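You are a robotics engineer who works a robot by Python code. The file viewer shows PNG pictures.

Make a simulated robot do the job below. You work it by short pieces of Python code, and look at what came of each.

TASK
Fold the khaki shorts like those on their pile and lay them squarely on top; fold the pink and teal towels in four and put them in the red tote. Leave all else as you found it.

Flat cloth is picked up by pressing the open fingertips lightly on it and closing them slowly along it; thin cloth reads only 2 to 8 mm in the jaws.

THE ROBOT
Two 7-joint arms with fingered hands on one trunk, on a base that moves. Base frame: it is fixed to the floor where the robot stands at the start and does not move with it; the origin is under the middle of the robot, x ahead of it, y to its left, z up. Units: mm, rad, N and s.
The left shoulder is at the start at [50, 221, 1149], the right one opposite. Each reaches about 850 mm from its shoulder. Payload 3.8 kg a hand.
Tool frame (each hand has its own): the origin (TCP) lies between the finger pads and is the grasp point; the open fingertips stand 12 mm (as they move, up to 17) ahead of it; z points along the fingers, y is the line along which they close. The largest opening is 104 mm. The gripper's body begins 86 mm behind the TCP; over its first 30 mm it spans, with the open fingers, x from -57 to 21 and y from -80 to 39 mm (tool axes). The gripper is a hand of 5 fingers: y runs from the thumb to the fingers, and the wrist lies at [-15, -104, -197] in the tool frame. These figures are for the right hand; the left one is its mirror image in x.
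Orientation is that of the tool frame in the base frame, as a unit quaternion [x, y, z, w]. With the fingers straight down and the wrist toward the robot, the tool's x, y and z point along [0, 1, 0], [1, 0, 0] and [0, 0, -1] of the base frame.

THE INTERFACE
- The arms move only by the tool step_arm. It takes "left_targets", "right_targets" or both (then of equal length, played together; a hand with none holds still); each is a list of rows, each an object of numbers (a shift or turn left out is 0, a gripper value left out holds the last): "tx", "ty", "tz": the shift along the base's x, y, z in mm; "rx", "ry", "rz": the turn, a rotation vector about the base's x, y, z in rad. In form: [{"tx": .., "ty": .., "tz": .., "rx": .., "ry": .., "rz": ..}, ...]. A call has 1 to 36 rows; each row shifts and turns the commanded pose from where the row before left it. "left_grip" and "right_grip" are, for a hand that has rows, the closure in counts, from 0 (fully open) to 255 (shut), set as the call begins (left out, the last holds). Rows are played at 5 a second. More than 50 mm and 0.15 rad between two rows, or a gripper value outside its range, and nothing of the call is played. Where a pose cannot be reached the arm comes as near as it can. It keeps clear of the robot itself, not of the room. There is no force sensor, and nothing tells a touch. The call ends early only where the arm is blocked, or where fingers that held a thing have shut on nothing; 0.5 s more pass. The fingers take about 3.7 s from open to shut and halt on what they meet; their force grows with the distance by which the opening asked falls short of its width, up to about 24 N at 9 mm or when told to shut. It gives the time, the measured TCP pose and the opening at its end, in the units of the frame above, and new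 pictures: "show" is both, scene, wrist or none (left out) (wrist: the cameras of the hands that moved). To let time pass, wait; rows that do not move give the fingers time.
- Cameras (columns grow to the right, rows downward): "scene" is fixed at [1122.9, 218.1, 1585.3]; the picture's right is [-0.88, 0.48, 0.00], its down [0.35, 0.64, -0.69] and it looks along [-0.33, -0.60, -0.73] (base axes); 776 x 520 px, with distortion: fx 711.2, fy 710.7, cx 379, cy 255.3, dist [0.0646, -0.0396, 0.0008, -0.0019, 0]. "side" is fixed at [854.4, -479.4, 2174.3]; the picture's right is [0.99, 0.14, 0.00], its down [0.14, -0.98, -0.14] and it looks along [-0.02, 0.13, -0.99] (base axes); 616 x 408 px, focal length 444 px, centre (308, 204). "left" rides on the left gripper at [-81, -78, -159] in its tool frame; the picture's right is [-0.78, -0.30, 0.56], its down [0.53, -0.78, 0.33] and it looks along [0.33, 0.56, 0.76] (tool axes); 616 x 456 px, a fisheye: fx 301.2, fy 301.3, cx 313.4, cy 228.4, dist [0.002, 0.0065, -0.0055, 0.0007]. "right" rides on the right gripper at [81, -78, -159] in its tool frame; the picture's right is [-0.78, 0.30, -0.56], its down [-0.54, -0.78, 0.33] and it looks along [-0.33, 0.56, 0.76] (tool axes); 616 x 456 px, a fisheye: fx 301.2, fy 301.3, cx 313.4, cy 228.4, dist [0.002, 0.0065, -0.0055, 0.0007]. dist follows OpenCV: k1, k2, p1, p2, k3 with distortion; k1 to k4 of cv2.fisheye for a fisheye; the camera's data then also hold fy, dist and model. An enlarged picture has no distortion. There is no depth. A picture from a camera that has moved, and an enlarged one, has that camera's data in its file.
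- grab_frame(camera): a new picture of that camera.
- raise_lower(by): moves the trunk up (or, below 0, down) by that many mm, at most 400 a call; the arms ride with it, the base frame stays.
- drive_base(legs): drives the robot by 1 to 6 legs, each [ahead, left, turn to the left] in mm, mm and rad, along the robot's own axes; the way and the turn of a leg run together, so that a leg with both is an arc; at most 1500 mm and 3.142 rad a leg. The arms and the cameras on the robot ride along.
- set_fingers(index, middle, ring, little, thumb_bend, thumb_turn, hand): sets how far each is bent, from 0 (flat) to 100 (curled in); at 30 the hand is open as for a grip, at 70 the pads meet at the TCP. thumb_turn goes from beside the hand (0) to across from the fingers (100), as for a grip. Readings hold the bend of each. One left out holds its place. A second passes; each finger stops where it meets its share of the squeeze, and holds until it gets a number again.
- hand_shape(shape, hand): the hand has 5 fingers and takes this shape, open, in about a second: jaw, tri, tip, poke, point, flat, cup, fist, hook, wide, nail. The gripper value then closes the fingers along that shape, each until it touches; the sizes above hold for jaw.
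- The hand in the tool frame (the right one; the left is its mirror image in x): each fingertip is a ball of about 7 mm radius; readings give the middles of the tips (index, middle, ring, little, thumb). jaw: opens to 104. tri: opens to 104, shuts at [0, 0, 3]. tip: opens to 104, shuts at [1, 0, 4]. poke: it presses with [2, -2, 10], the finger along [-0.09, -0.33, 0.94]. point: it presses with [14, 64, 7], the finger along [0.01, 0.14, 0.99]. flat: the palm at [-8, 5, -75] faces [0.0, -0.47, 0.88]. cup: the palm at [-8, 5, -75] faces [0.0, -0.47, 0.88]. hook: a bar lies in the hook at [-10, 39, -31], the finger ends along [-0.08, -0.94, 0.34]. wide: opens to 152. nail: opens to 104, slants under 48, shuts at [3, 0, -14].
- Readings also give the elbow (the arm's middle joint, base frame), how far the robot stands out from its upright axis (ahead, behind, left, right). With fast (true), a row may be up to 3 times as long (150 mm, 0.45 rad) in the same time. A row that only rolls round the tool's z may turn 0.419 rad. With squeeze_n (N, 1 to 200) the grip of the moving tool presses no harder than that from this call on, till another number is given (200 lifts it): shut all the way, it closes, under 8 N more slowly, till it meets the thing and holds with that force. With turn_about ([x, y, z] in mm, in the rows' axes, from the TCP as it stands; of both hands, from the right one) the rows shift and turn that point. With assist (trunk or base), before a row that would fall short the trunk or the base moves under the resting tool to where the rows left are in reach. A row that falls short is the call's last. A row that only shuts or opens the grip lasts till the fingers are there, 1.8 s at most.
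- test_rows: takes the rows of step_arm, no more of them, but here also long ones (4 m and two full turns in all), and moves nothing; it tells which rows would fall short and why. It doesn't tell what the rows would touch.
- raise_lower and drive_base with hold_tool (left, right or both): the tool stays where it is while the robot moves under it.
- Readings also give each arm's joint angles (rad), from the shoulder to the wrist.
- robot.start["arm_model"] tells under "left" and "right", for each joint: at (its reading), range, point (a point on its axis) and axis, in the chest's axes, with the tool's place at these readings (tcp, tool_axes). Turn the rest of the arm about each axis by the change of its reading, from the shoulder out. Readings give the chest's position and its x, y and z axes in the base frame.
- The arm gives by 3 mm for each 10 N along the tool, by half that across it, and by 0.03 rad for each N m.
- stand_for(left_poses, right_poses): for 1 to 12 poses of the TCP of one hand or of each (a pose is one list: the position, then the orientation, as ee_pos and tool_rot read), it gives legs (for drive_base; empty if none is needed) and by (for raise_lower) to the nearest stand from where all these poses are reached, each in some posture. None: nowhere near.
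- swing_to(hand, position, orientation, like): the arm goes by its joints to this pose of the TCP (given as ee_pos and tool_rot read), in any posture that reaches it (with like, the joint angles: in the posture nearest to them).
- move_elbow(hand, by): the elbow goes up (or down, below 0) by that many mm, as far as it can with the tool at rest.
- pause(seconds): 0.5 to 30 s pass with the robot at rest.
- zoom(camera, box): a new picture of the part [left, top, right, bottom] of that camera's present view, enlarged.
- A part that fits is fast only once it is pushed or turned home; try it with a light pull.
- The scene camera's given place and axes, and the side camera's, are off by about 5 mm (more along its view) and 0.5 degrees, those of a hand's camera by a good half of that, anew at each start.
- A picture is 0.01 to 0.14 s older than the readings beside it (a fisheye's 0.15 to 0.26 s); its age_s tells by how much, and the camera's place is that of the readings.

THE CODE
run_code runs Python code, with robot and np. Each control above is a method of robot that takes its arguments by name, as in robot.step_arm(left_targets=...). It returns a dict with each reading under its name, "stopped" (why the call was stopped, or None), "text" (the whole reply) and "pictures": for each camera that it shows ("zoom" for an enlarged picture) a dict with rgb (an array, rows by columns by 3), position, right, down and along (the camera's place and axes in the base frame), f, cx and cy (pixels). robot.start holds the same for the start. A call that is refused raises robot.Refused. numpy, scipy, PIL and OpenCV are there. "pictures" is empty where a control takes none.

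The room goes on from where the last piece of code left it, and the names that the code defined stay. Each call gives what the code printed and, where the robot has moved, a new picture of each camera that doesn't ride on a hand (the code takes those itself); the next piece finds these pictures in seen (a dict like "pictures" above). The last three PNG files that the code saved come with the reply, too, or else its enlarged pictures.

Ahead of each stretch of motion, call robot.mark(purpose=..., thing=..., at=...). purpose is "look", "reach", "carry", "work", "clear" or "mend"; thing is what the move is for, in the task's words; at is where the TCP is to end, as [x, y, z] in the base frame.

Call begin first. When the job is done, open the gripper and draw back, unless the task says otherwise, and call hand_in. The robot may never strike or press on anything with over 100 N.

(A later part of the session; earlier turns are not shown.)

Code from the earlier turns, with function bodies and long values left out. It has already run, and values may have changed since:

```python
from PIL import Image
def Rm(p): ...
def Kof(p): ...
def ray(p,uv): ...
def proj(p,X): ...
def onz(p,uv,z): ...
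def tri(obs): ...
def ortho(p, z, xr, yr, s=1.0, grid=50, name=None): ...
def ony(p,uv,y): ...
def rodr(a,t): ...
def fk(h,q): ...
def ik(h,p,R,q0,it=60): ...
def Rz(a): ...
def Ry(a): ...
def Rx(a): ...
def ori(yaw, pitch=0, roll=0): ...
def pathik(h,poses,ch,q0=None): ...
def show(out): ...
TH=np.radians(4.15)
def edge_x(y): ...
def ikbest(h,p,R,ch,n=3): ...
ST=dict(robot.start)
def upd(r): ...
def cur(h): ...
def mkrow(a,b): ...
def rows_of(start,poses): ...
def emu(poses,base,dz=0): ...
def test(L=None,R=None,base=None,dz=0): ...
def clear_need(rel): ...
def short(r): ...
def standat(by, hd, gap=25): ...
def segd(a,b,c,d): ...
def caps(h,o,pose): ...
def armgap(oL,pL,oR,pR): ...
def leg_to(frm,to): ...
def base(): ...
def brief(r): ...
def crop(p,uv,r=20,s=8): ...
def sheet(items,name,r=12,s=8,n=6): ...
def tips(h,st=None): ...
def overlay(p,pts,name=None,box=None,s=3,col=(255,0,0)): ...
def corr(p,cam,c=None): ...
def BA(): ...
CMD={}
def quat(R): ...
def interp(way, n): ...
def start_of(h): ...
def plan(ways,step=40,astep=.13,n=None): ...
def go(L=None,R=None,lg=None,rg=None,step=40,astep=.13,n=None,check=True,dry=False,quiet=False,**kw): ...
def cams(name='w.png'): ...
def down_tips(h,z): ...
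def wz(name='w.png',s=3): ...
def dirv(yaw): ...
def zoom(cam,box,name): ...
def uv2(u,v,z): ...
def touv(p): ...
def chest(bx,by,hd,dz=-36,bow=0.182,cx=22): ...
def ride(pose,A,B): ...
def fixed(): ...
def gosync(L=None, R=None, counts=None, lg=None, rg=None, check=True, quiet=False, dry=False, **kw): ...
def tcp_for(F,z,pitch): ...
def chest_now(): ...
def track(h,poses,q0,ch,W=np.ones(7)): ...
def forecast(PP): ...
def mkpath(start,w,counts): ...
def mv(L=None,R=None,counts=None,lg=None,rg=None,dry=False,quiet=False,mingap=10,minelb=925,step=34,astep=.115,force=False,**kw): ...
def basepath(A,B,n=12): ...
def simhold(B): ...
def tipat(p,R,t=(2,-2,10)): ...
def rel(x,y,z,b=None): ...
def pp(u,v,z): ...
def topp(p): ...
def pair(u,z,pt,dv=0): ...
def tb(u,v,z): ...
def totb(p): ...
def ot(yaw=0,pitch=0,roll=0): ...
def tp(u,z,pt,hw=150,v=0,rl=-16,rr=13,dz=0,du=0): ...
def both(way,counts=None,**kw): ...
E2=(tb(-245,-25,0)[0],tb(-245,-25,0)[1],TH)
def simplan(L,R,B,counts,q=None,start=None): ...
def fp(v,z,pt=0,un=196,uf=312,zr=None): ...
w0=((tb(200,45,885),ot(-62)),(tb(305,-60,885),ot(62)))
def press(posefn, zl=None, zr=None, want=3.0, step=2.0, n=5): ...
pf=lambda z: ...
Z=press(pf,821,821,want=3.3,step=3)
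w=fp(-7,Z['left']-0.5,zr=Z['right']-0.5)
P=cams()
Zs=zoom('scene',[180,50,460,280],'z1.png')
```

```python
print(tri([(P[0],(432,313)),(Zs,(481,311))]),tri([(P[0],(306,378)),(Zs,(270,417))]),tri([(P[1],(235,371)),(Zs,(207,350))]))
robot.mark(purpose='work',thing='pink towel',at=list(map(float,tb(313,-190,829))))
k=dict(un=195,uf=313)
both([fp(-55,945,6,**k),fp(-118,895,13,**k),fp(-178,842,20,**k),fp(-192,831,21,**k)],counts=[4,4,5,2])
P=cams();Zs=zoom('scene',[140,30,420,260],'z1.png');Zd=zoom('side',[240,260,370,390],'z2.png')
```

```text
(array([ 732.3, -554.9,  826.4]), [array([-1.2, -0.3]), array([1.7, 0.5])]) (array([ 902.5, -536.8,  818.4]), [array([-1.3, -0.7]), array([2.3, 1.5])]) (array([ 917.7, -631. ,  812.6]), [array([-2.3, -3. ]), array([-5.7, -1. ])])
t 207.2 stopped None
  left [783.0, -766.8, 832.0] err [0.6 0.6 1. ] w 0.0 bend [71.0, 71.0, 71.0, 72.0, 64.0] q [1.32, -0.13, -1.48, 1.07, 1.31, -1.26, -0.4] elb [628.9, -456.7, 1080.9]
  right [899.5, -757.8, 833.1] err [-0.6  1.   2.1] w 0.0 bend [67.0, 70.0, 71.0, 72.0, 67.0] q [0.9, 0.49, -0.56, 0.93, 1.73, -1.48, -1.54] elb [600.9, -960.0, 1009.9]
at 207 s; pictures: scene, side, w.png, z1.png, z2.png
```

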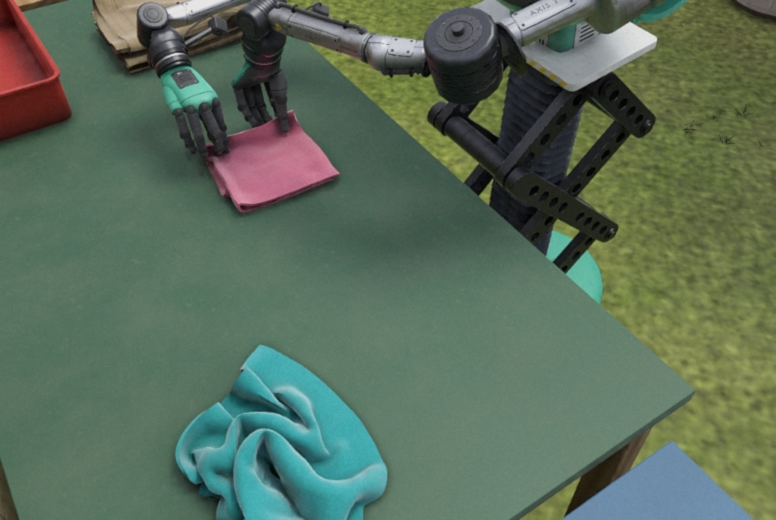

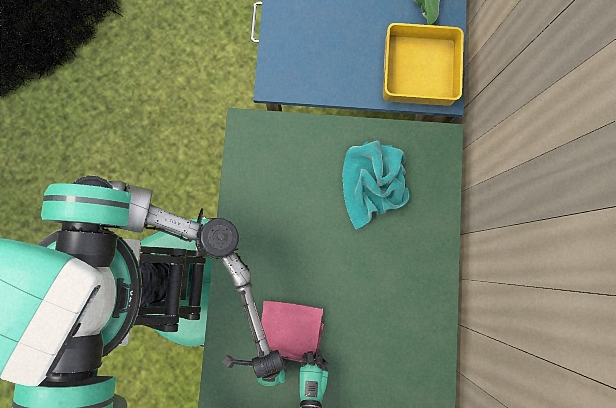

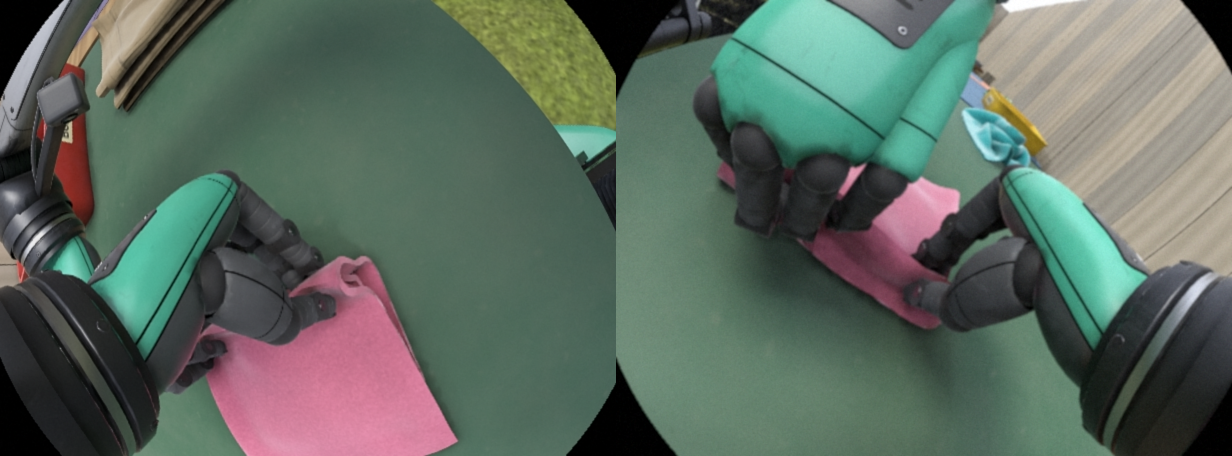

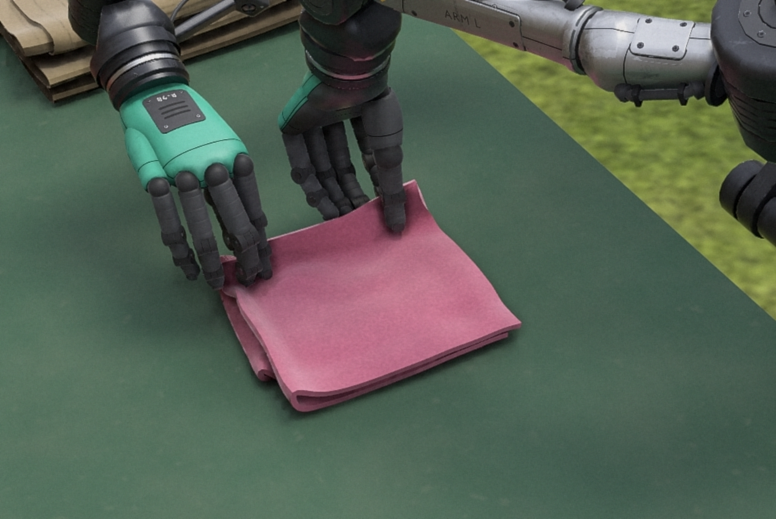

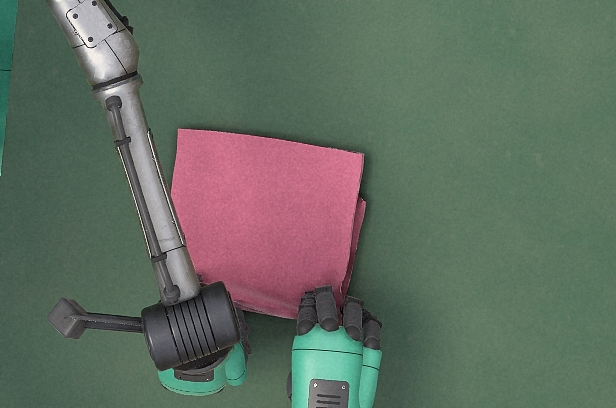

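```python
robot.mark(purpose='mend',thing='pink towel',at=list(map(float,tb(314,-30,1000))))
k=dict(un=194,uf=315)
both([fp(-120,910,16,**k),fp(-30,1000,14,**k)],counts=[4,6])
P=cams();Zs=zoom('scene',[160,30,440,260],'z1.png');Zd=zoom('side',[240,240,370,370],'z2.png')
```

```text
t 209.8 stopped None
  left [770.6, -605.8, 1000.3] err [0.9 0.1 0.3] w 0.0 bend [71.0, 71.0, 71.0, 72.0, 64.0] q [1.5, 0.49, -1.24, 1.72, 1.59, -1.46, -0.38] elb [615.1, -278.8, 1138.0]
  right [889.4, -596.6, 1000.1] err [-0.9  0.5  0.1] w 0.0 bend [67.0, 70.0, 71.0, 72.0, 67.0] q [1.17, 0.32, -0.71, 1.24, 1.57, -1.44, -0.92] elb [649.0, -906.1, 1058.9]
at 211 s; pictures: scene, side, w.png, z1.png, z2.png
```

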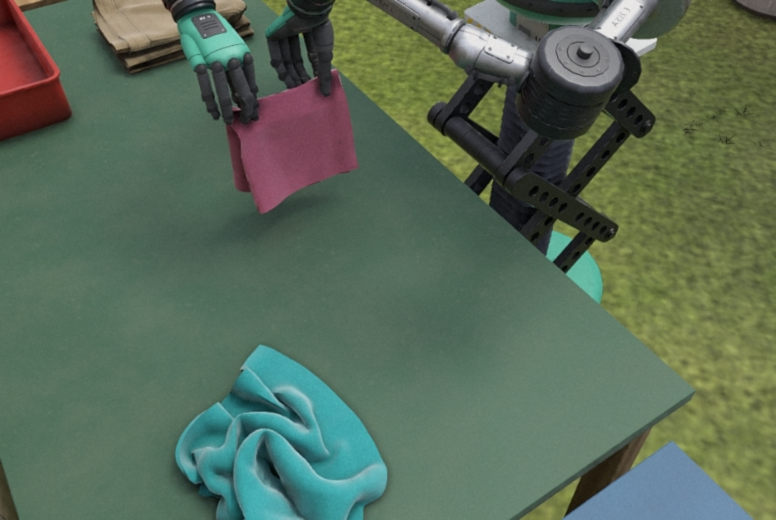

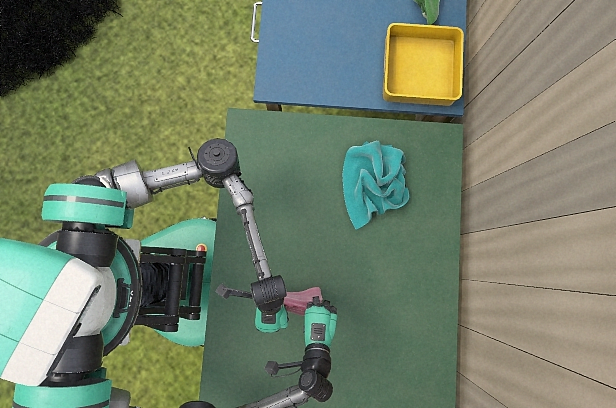

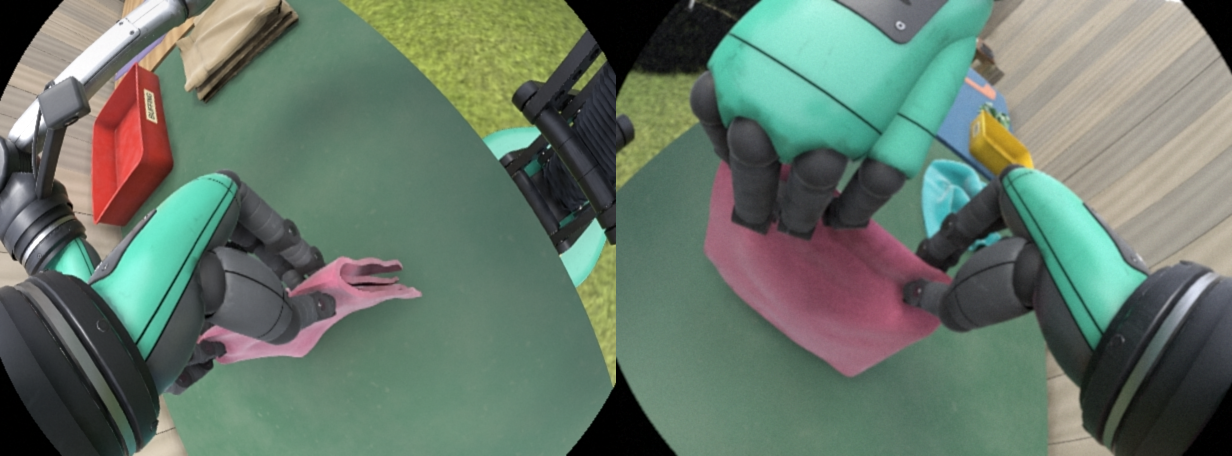

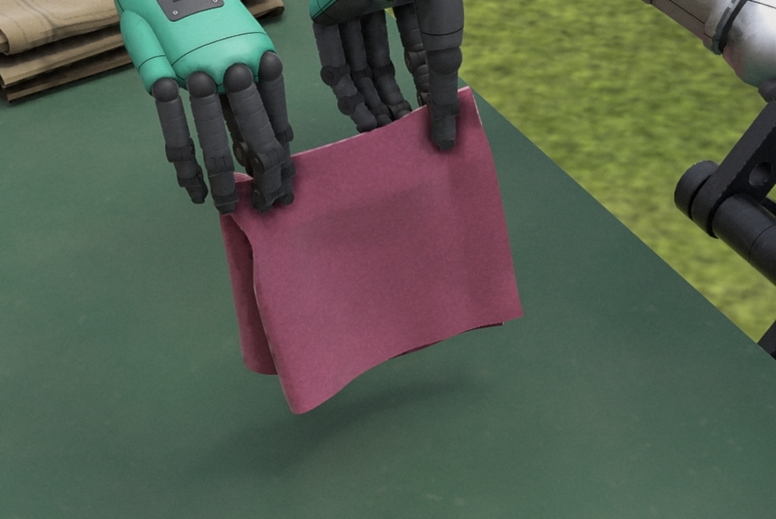

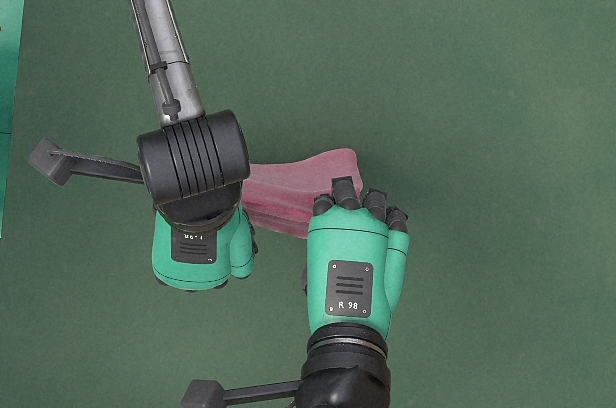

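```python
print(cur('left'),cur('right'),base())
S,D=fixed()
cams('c.png')
```

```text
(array([ 770.6, -605.8, 1000.3]), array([[ 1. ,  0.1, -0. ],
       [ 0.1, -1. ,  0.2],
       [ 0. , -0.2, -1. ]])) (array([ 889.4, -596.6, 1000.1]), array([[-1. , -0.1, -0. ],
       [-0.1,  1. ,  0.2],
       [ 0. ,  0.2, -1. ]])) (331.3, -633.8, 0.065)
at 213 s; pictures: c.png
```

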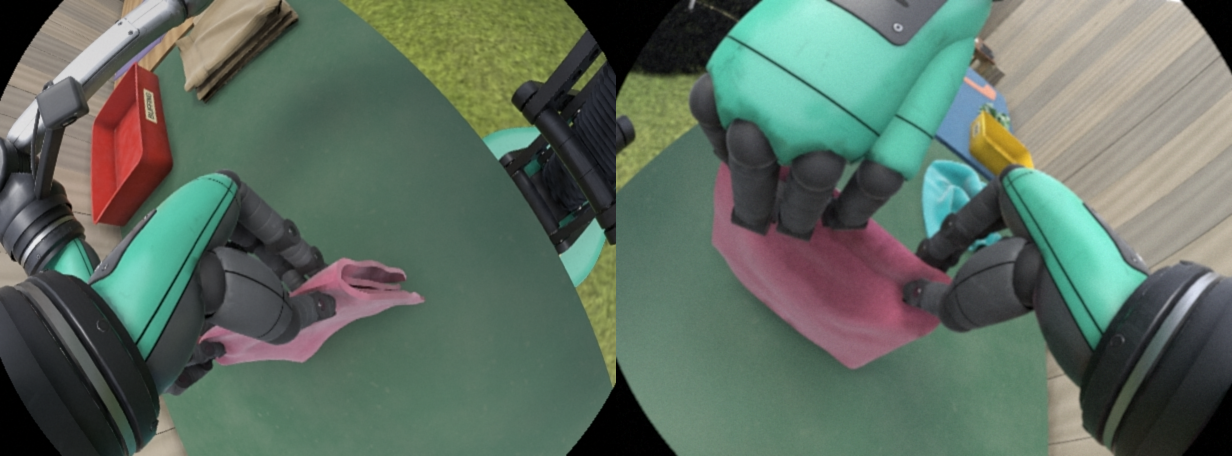

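```python
Image.fromarray(S['rgb']).save('s.png');Image.fromarray(D['rgb']).save('d.png')
print(proj(S,tb(250,-30,900)))
z=zoom('scene',[250,130,520,330],'z.png')
print({k:ST[k] for k in ST if 'joint' in k or 'elbow' in k})
```

```text
[[293. 154.]]
{'left_joint angles': [1.497, 0.489, -1.244, 1.719, 1.588, -1.459, -0.377], 'left_elbow': [615.1, -278.8, 1138.0], 'right_joint angles': [1.169, 0.319, -0.707, 1.241, 1.567, -1.44, -0.918], 'right_elbow': [649.0, -906.1, 1058.9], "left joints allow a turn about the tool's z of": [1.571, -3.491], "right joints allow a turn about the tool's z of": [1.571, -0.873]}
at 213 s; pictures: s.png, d.png, z.png
```

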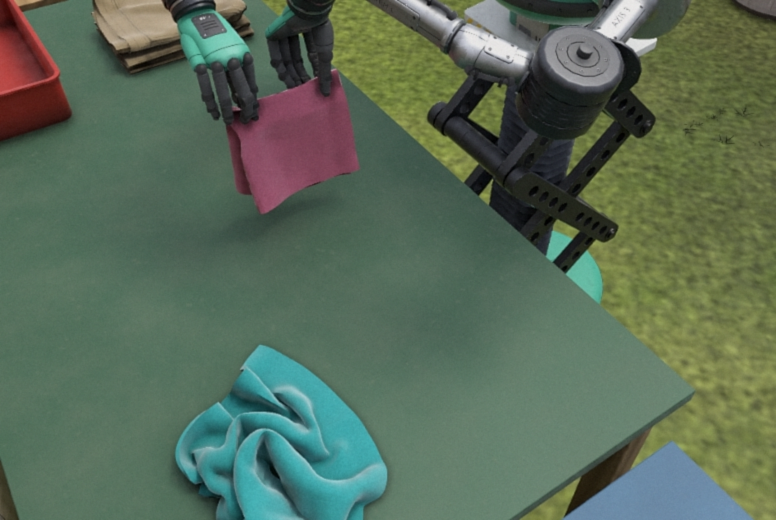

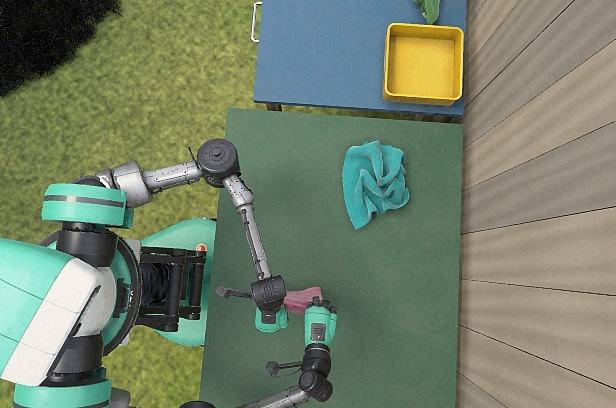

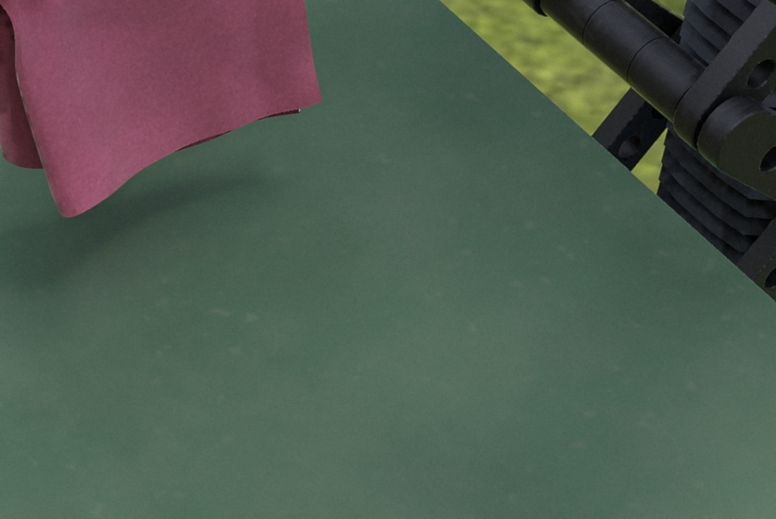

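```python
zs=zoom('scene',[200,50,400,230],'z1.png')
zd=zoom('side',[250,260,360,350],'z2.png')
PL,PR=cams('c.png')
for nm,obs in [('far left-half',[(S,(262,213)),(PR,(855-616,367))]),('near left-half',[(S,(358,171)),(PL,(424,299))]),('far right-half',[(S,(240,193)),(PL,(215,362))])]:
    r=tri(obs);print(nm,r,totb(r[0]) if isinstance(r,tuple) else totb(r))
```

```text
far left-half (array([ 909.8, -600.4,  818.1]), [array([-12.9,  -0.9]), array([-12., -13.])]) [334.2 -34.6]
near left-half (array([ 733.6, -564. ,  856.3]), [array([0.6, 0. ]), array([-0.9, -0.1])]) [161.1  14.3]
far right-half (array([ 943.9, -565.4,  923.7]), [array([-14.7, -12.2]), array([21.4,  8.7])]) [370.8  -2.2]
at 213 s; pictures: z1.png, z2.png, c.png
```

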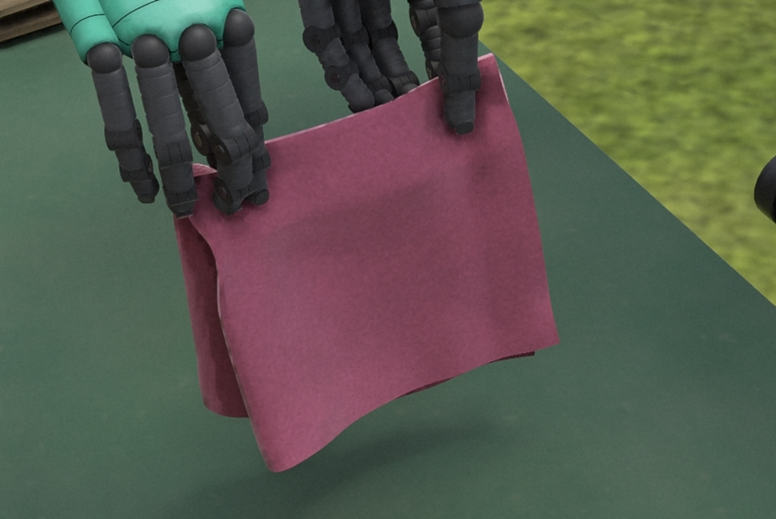

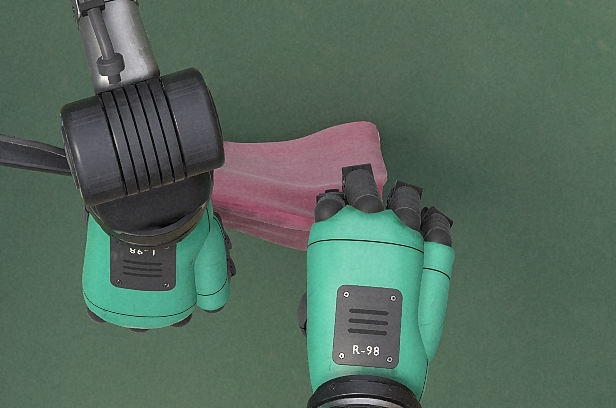

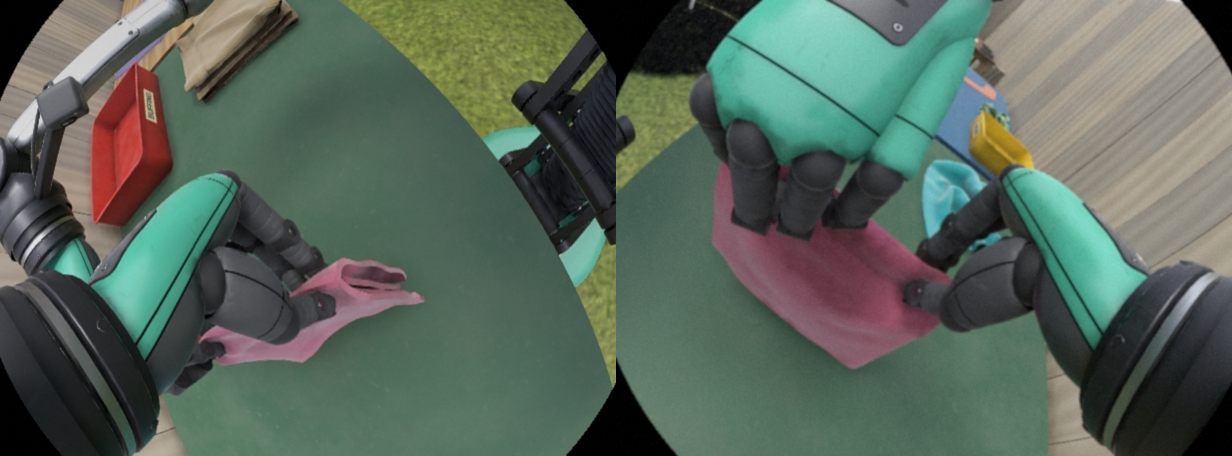

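```python
for nm,obs in [('far left-half',[(zs,(272,470)),(zd,(377,124))]),('far left-half',[(zs,(272,470)),(PL,(303,361))]),('far right-half',[(zs,(208,408)),(PR,(855-616,367))]),('near right-half',[(PL,(405,275)),(PR,(714-616,243))])]:
    r=tri(obs);print(nm,r,totb(r[0]))
for way,c in [([fp(10,985,14,194,315),fp(-70,968,18,194,315),fp(-110,940,20,194,315),fp(-215,834,22,194,315)],[3,5,3,7]),
              ([fp(-90,985,0,194,315),fp(-20,955,-12,194,315),fp(90,834,-15,194,315)],[3,5,7])]:
    _=both(way,c,dry=True)
```

```text
far left-half (array([ 906.2, -550. ,  856.4]), [array([ 1.1, -0.1]), array([0.7, 0.4])]) [334.2  15.8]
far left-half (array([ 903.4, -550.8,  852.4]), [array([6.4, 2.9]), array([-2.8, -0.8])]) [331.4  15.3]
far right-half (array([ 916.9, -618.7,  850.3]), [array([-1.2, -0.1]), array([-0.4, -0.4])]) [339.9 -53.4]
near right-half (array([ 736.8, -596.7,  866.3]), [array([ 1.1, -2.8]), array([ 3. , -0.1])]) [161.9 -18.5]
PLAN [3, 5, 3, 7] every row is in reach gap 27 elbow over table {'left': 1092, 'right': 1015} {'left_targets': (25, 0.01), 'right_targets': (25, 0.01)}
   left [ 1.36 -0.23 -1.52  0.94  1.35 -1.25 -0.41] [ 626. -487. 1092.]
   right [ 0.93  0.5  -0.55  0.86  1.76 -1.52 -1.6 ] [ 604. -964. 1015.]
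PLAN [3, 5, 7] every row is in reach gap 27 elbow over table {'left': 1046, 'right': 1065} {'left_targets': (30, 0.08), 'right_targets': (30, 0.08)}
   left [ 0.84  0.95 -1.02  1.7   1.94 -1.   -1.22] [ 479. -178. 1046.]
   right [ 1.35 -0.32 -1.07  0.36  1.23 -1.25 -1.01] [ 637. -718. 1102.]
at 213 s; pictures: scene, side
```

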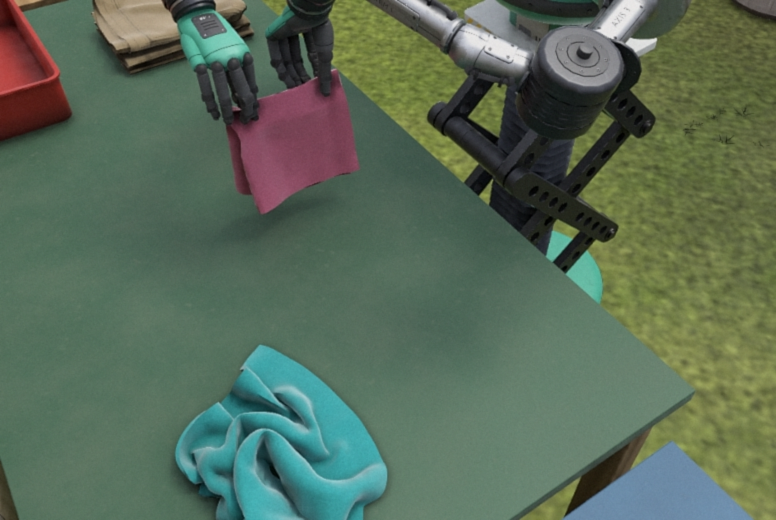

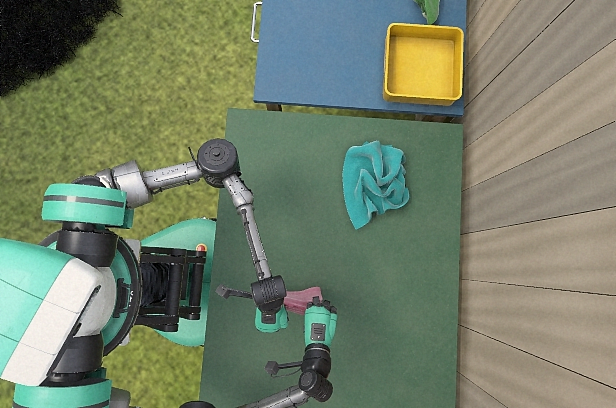

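```python
robot.mark(purpose='work',thing='pink towel',at=[float(x) for x in tb(315,-215,834)])
way=[fp(-30,975,25,194,315),fp(-60,956,26,194,315),fp(-110,940,26,194,315)]
_=both(way+[fp(-215,834,22,194,315)],[2,3,4,7],dry=True)
r=both(way,[2,3,4])
zs=zoom('scene',[160,40,400,230],'z1.png')
PL,PR=cams('c.png')
```

```text
PLAN [2, 3, 4, 7] every row is in reach gap 27 elbow over table {'left': 1092, 'right': 1014} {'left_targets': (27, 0.1), 'right_targets': (27, 0.1)}
   left [ 1.36 -0.23 -1.52  0.94  1.35 -1.25 -0.41] [ 626. -487. 1092.]
   right [ 0.92  0.5  -0.54  0.86  1.75 -1.52 -1.6 ] [ 604. -964. 1015.]
t 214.9 stopped None
  left [776.9, -685.6, 940.0] err [1.4 0.1 0. ] w 0.0 bend [71.0, 71.0, 71.0, 72.0, 64.0] q [1.5, 0.12, -1.4, 1.42, 1.43, -1.5, -0.3] elb [643.9, -383.0, 1130.9]
  right [894.7, -677.3, 939.8] err [-1.4 -0.4 -0.2] w 0.0 bend [67.0, 70.0, 71.0, 72.0, 67.0] q [0.96, 0.45, -0.55, 1.19, 1.76, -1.44, -1.23] elb [613.2, -950.0, 1018.0]
at 215 s; pictures: scene, side, z1.png, c.png
```

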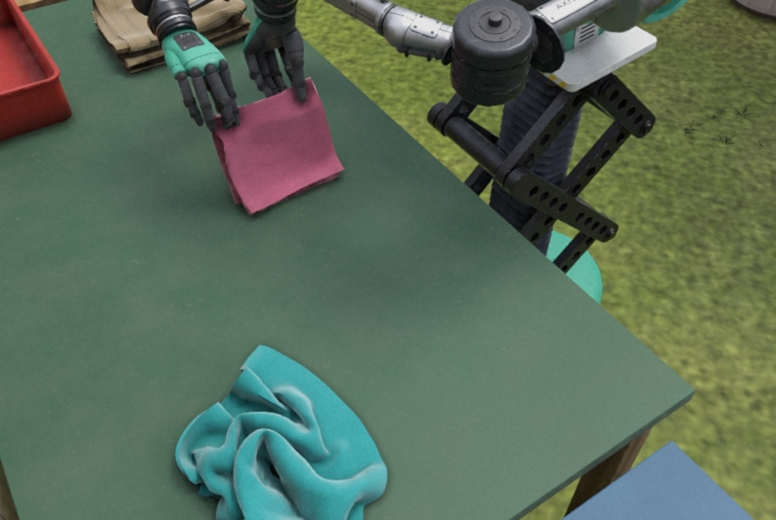

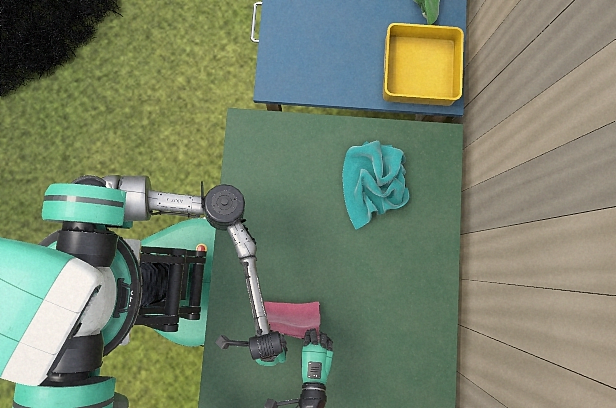

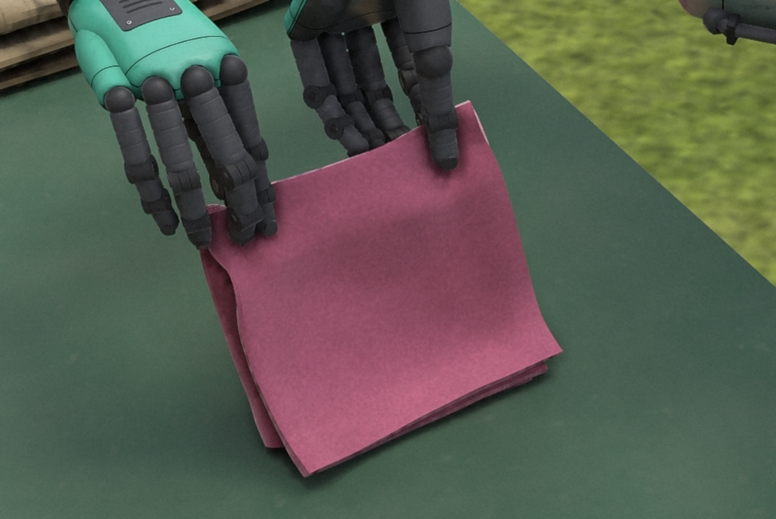

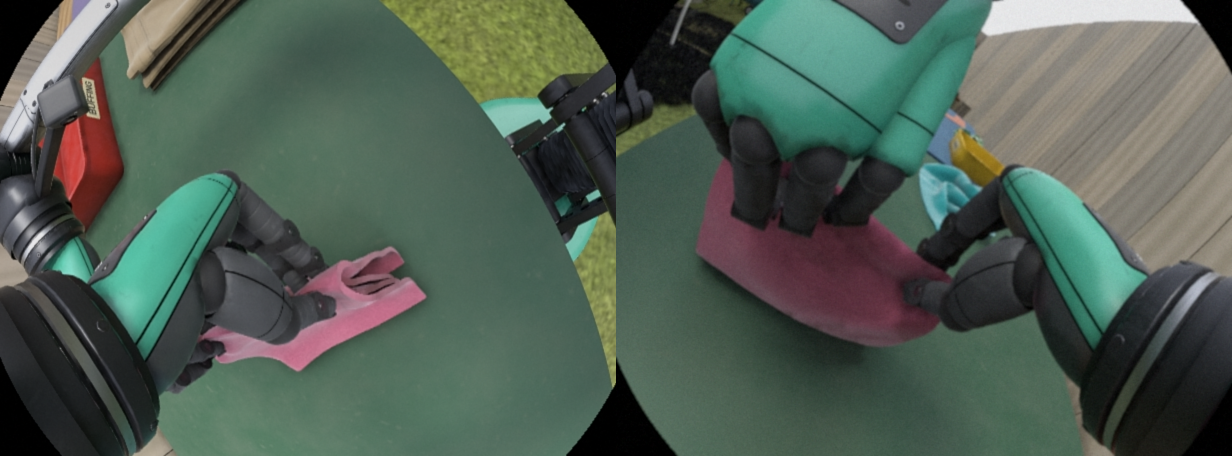

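```python
print([totb(onz(zs,uv,z)).round() for uv,z in[((305,476),818),((562,351),822),((265,447),809),((548,372),809)]])
way=[fp(-160,888,26,194,315),fp(-190,848,25,194,315),fp(-198,832,24,194,315)]
r=both(way,[3,3,2])
zs=zoom('scene',[140,40,380,230],'z1.png')
PL,PR=cams('c.png')
```

```text
Traceback (most recent call last):
  File "code100", line 2, in <module>
    print([totb(onz(zs,uv,z)).round() for uv,z in[((305,476),818),((562,351),822),((265,447),809),((548,372),809)]])
           ~~~~^^^^^^^^^^^^^^
  File "code83", line 3, in totb
    def totb(p): d=np.array(p[:2])-T0; return np.array([d@TU,d@TV])
                   ~~~~~~~~~~~~~~~^~~
ValueError: operands could not be broadcast together with shapes (1,3) (2,)
at 215 s; pictures: none, as the robot has not moved
```

```python
def tz(p,uv,z): return totb(onz(p,uv,z)[0]).round()
print([tz(zs,uv,z) for uv,z in[((305,476),818),((562,351),822),((265,447),809),((548,372),809)]])
way=[fp(-160,888,26,194,315),fp(-190,848,25,194,315),fp(-198,832,24,194,315)]
r=both(way,[3,3,2])
zs=zoom('scene',[140,40,380,230],'z1.png')
PL,PR=cams('c.png')
```

```text
[array([335., -29.]), array([157., -39.]), array([340., -74.]), array([167., -40.])]
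t 217.2 stopped None
  left [783.7, -772.4, 833.3] err [1.9 1.  1.3] w 0.0 bend [71.0, 71.0, 71.0, 72.0, 64.0] q [1.36, -0.19, -1.51, 0.98, 1.33, -1.29, -0.41] elb [627.8, -476.8, 1091.2]
  right [901.7, -764.1, 833.5] err [-0.8  0.6  1.5] w 0.0 bend [67.0, 70.0, 71.0, 72.0, 67.0] q [0.91, 0.47, -0.52, 0.85, 1.76, -1.52, -1.6] elb [603.9, -954.8, 1011.0]
at 217 s; pictures: scene, side, z1.png, c.png
```

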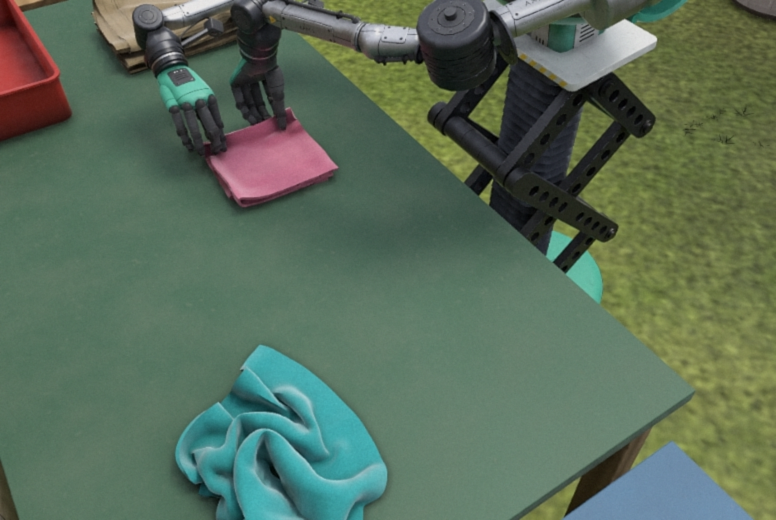

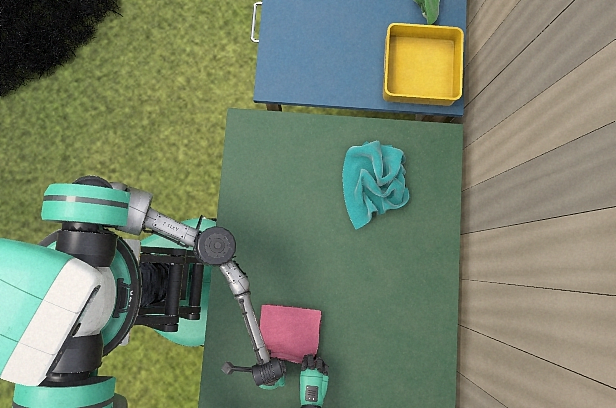

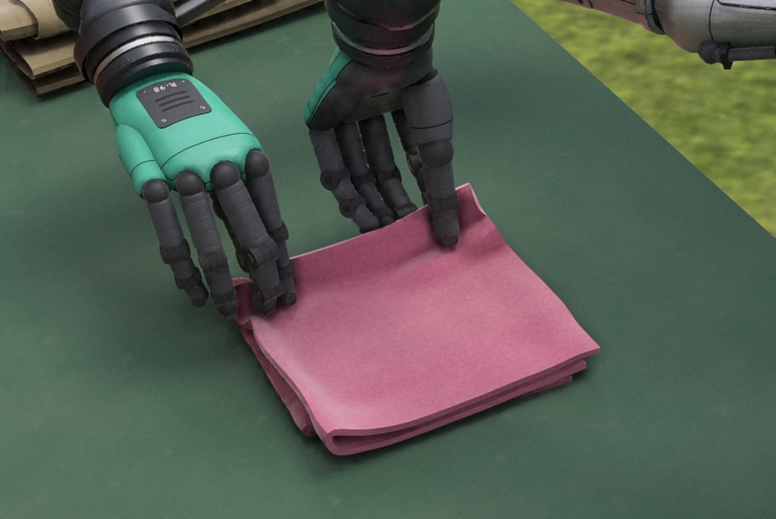

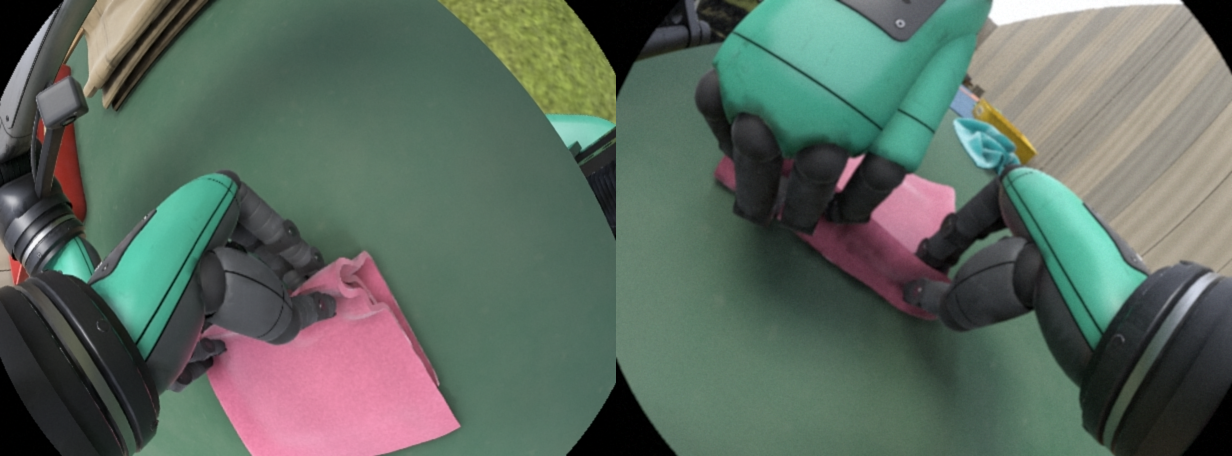

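```python
print([tz(zs,uv,z) for uv,z in[((330,432),825),((600,349),822),((308,435),809),((572,380),809)]])
robot.mark(purpose='clear',thing='pink towel',at=[float(x) for x in tb(315,-220,900)])
way=[fp(-203,834,24,194,315),fp(-216,840,24,194,315),fp(-226,862,22,194,315),fp(-215,910,14,192,317)]
r=both(way,[3,4,2,2],lg=150,rg=150)
zs=zoom('scene',[140,40,380,230],'z1.png')
PL,PR=cams('c.png')
```

```text
[array([335., -65.]), array([164., -46.]), array([341., -87.]), array([186., -44.])]
t 219.9 stopped None
  left [780.9, -790.2, 910.5] err [-0.2  0.3  0.5] w 43.1 bend [53.0, 54.0, 53.0, 54.0, 54.0] q [1.5, -0.08, -1.49, 1.2, 1.49, -1.2, -0.33] elb [643.0, -441.0, 1127.1]
  right [905.9, -781.0, 910.0] err [0.2 0.5 0. ] w 42.4 bend [53.0, 53.0, 54.0, 53.0, 54.0] q [1.0, 0.59, -0.59, 1.11, 1.7, -1.55, -1.33] elb [609.2, -984.8, 1040.1]
at 220 s; pictures: scene, side, z1.png, c.png
```

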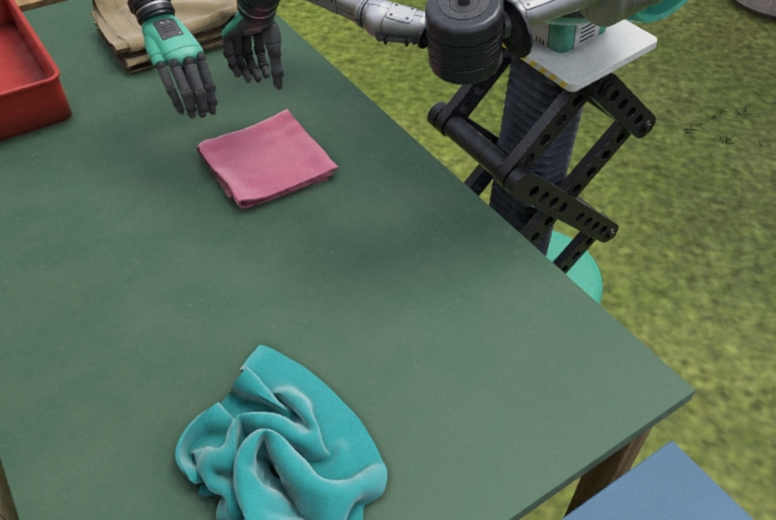

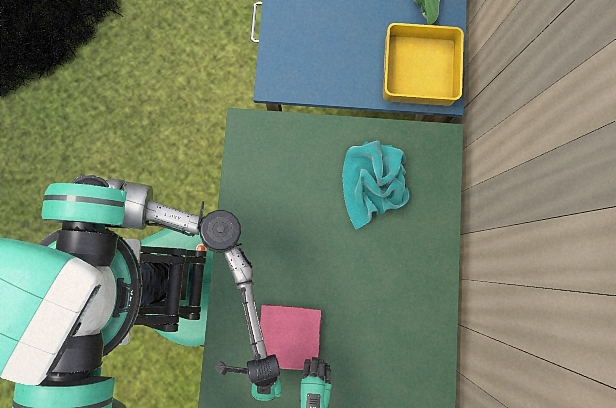

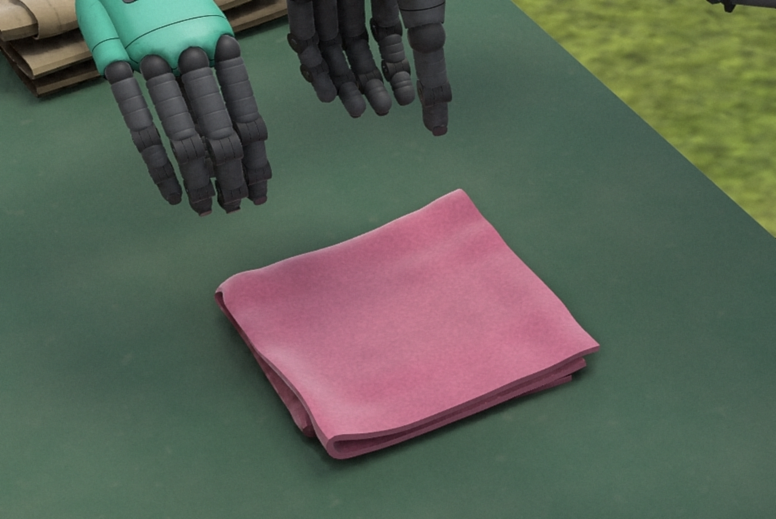

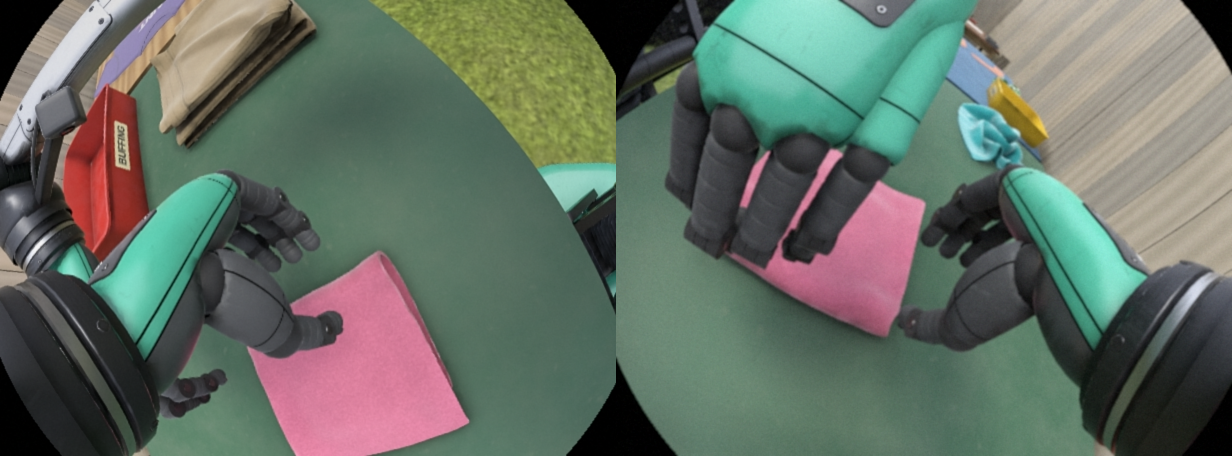

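```python
for nm,obs in [('near-right',[(zs,(461,189)),(PL,(381,252))]),('near-left',[(zs,(600,348)),(PL,(469,422))]),('far-left',[(zs,(330,440)),(PR,(925-616,199))]),('far-right',[(zs,(217,290)),(PR,(888-616,335))])]:
    r=tri(obs);print(nm,r,totb(r[0]))
import inspect
print([totb(np.array(p)).round() for p in [(1080,-975),(1345,-975),(1080,-1390),(1345,-1390)]])
S,D=fixed()
Image.fromarray(S['rgb']).save('s.png')
```

```text
near-right (array([ 751.7, -803.7,  830.8]), [array([1.2, 0.3]), array([-0.9, -0.1])]) [ 161.8 -226. ]
near-left (array([ 739.4, -626.8,  819.8]), [array([ 0.5, -0.1]), array([-0.4, -0. ])]) [162.3 -48.7]
far-left (array([ 915.1, -609.8,  837.2]), [array([ 6.6, -1.1]), array([2.1, 2.2])]) [338.7 -44.4]
far-right (array([ 928. , -786.4,  827.5]), [array([-1.9, -0.2]), array([-1. , -0.8])]) [ 338.9 -221.5]
[array([ 477., -421.]), array([ 741., -440.]), array([ 447., -835.]), array([ 711., -854.])]
at 220 s; pictures: s.png
```

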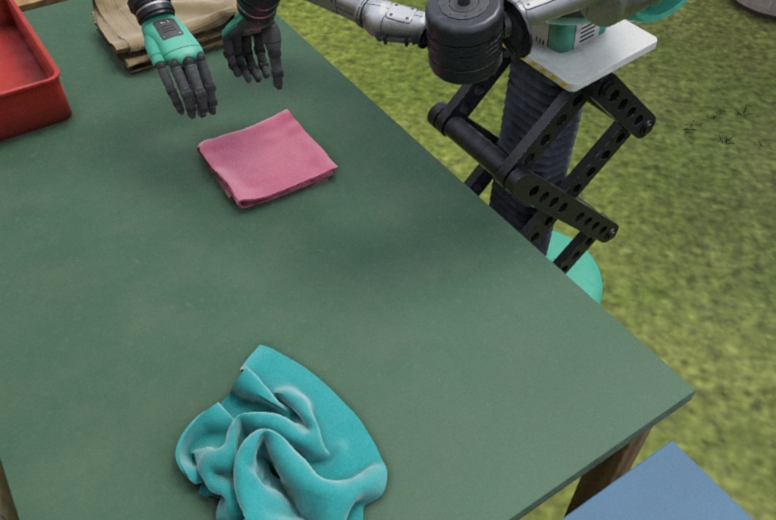

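```python
ch0=chest_now();A=base()
sh=track('right',[cur('right')],ST['right_joint angles'],ch0)[0][3]
print(sh.round())
def wristof(p,R,h='right'): return np.array(p)+R@np.array([-15 if h=='right' else 15,-104,-197])
for hd in (0,15,25,33,40,50):
  best=None
  for by in range(-1350,-900,10):
    B=standat(by,hd,25)
    s=ride((sh[1],np.eye(3)),A,B)[0]
    d=[np.linalg.norm(wristof(tb(600,-730,824),ot(0,pt))-s) for pt in (0,8,15)]
    if best is None or d[0]<best[0][0]: best=(d,B,s)
  print(hd,np.round(best[0]),np.round(best[1],2),totb(best[2]).round(),best[2][2].round())
```

```text
[[ 382. -782. 1178.]
 [ 386. -851. 1178.]
 [ 447. -895. 1132.]
 [ 608. -984. 1040.]
 [ 717. -980. 1038.]
 [ 931. -928. 1077.]
 [ 928. -886. 1042.]]
0 [667. 646. 630.] [  419.4 -1130.      0.1] [-152. -747.] 1178.0
15 [641. 620. 605.] [  392.1 -1150.      0.3] [-126. -747.] 1178.0
25 [620. 599. 584.] [  381.8 -1170.      0.5] [-104. -747.] 1178.0
33 [601. 580. 566.] [  378.4 -1190.      0.7] [ -84. -747.] 1178.0
40 [584. 564. 549.] [  378.9 -1210.      0.8] [ -67. -747.] 1178.0
50 [559. 538. 525.] [  385.4 -1240.      0.9] [ -40. -745.] 1178.0
at 220 s; pictures: none, as the robot has not moved
```

```python
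robot.mark(purpose='reach',thing='pink towel',at=[float(x) for x in tb(250,-131,830)])
L=[(tb(160,-20,975),ot(-75,0,0)),(tb(130,200,1020),ot(-35,10,0))]
R=[(tb(290,-190,915),ot(60,0,0)),(tb(250,-131,848),ot(0))]
PP,O=mv(L=L,R=R,counts=[6,9],dry=True)
r=mv(L=L,R=R,counts=[6,9],rg=0)
zs=zoom('scene',[140,40,380,230],'z1.png')
PL,PR=cams('c.png')
```

```text
PLAN [6, 9] left hand would fall short: row 14, 15 (row 14: joint 4 at its end (1 is at the shoulder); short by 8.0 mm and 0.035 rad; the last pose is in reach with the trunk moved by 50.0 mm; with assist the robot looks for a place from which the rows are in reach) gap 45 elbow over table {'left': 1128, 'right': 975} {'left_targets': (38, 0.08), 'right_targets': (15, 0.12)}
   left [ 1.43  1.76 -1.23  2.51  1.39 -0.83  0.27] [ 310. -120. 1194.]
   right [ 0.67  0.61 -0.84  1.99  0.33 -1.46  0.92] [ 547. -990.  975.]
PLAN [6, 9] left hand would fall short: row 14, 15 (row 14: joint 4 at its end (1 is at the shoulder); short by 8.0 mm and 0.035 rad; the last pose is in reach with the trunk moved by 50.0 mm; with assist the robot looks for a place from which the rows are in reach) gap 45 elbow over table {'left': 1128, 'right': 975} {'left_targets': (38, 0.08), 'right_targets': (15, 0.12)}
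   left [ 1.43  1.76 -1.23  2.51  1.39 -0.83  0.27] [ 310. -120. 1194.]
   right [ 0.67  0.61 -0.84  1.99  0.33 -1.46  0.92] [ 547. -990.  975.]
Traceback (most recent call last):
  File "code105", line 6, in <module>
    r=mv(L=L,R=R,counts=[6,9],rg=0)
  File "code38", line 34, in mv
    if not force: raise RuntimeError('plan refused')
                  ^^^^^^^^^^^^^^^^^^^^^^^^^^^^^^^^^^
RuntimeError: plan refused
at 220 s; pictures: scene, side
```

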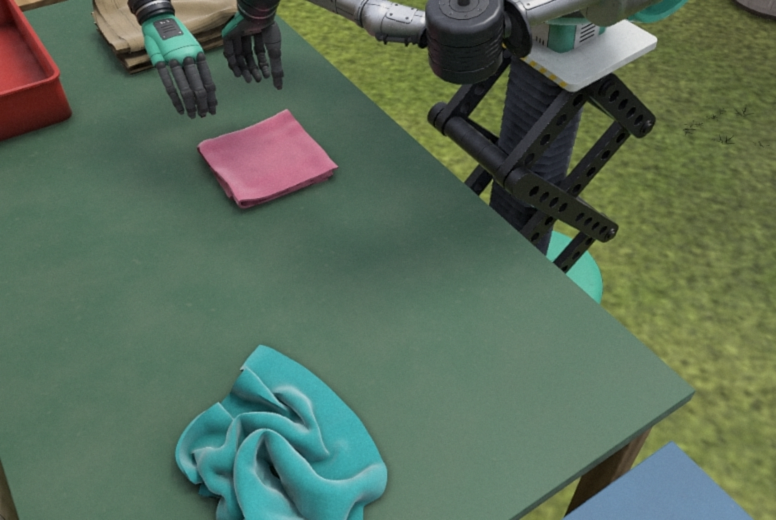

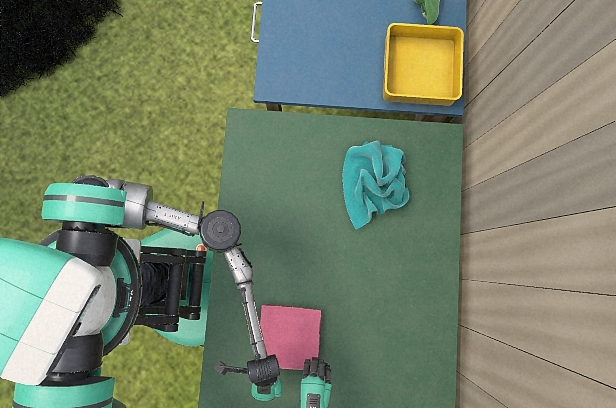

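```python
L=[(tb(180,-20,955),ot(-75,0,0)),(tb(235,180,965),ot(-45,8,0))]
R=[(tb(295,-195,915),ot(62,0,0)),(tb(250,-131,848),ot(0))]
r=mv(L=L,R=R,counts=[6,10],rg=0)
zs=zoom('scene',[140,40,380,230],'z1.png')
PL,PR=cams('c.png')
```

```text
t 223.5 stopped None
  left [795.3, -392.8, 964.9] err [-0.1  0.7 -0.1] w 43.1 bend [53.0, 54.0, 53.0, 54.0, 54.0] q [1.3, 1.33, -1.23, 2.11, 1.39, -0.84, -0.02] elb [429.0, -127.1, 1150.1]
  right [833.3, -701.9, 848.4] err [0.5 0.7 0.4] w 103.0 bend [31.0, 30.0, 30.0, 30.0, 33.0] q [0.65, 0.6, -0.82, 1.99, 0.31, -1.47, 0.91] elb [545.0, -987.1, 970.1]
at 223 s; pictures: scene, side, z1.png, c.png
```

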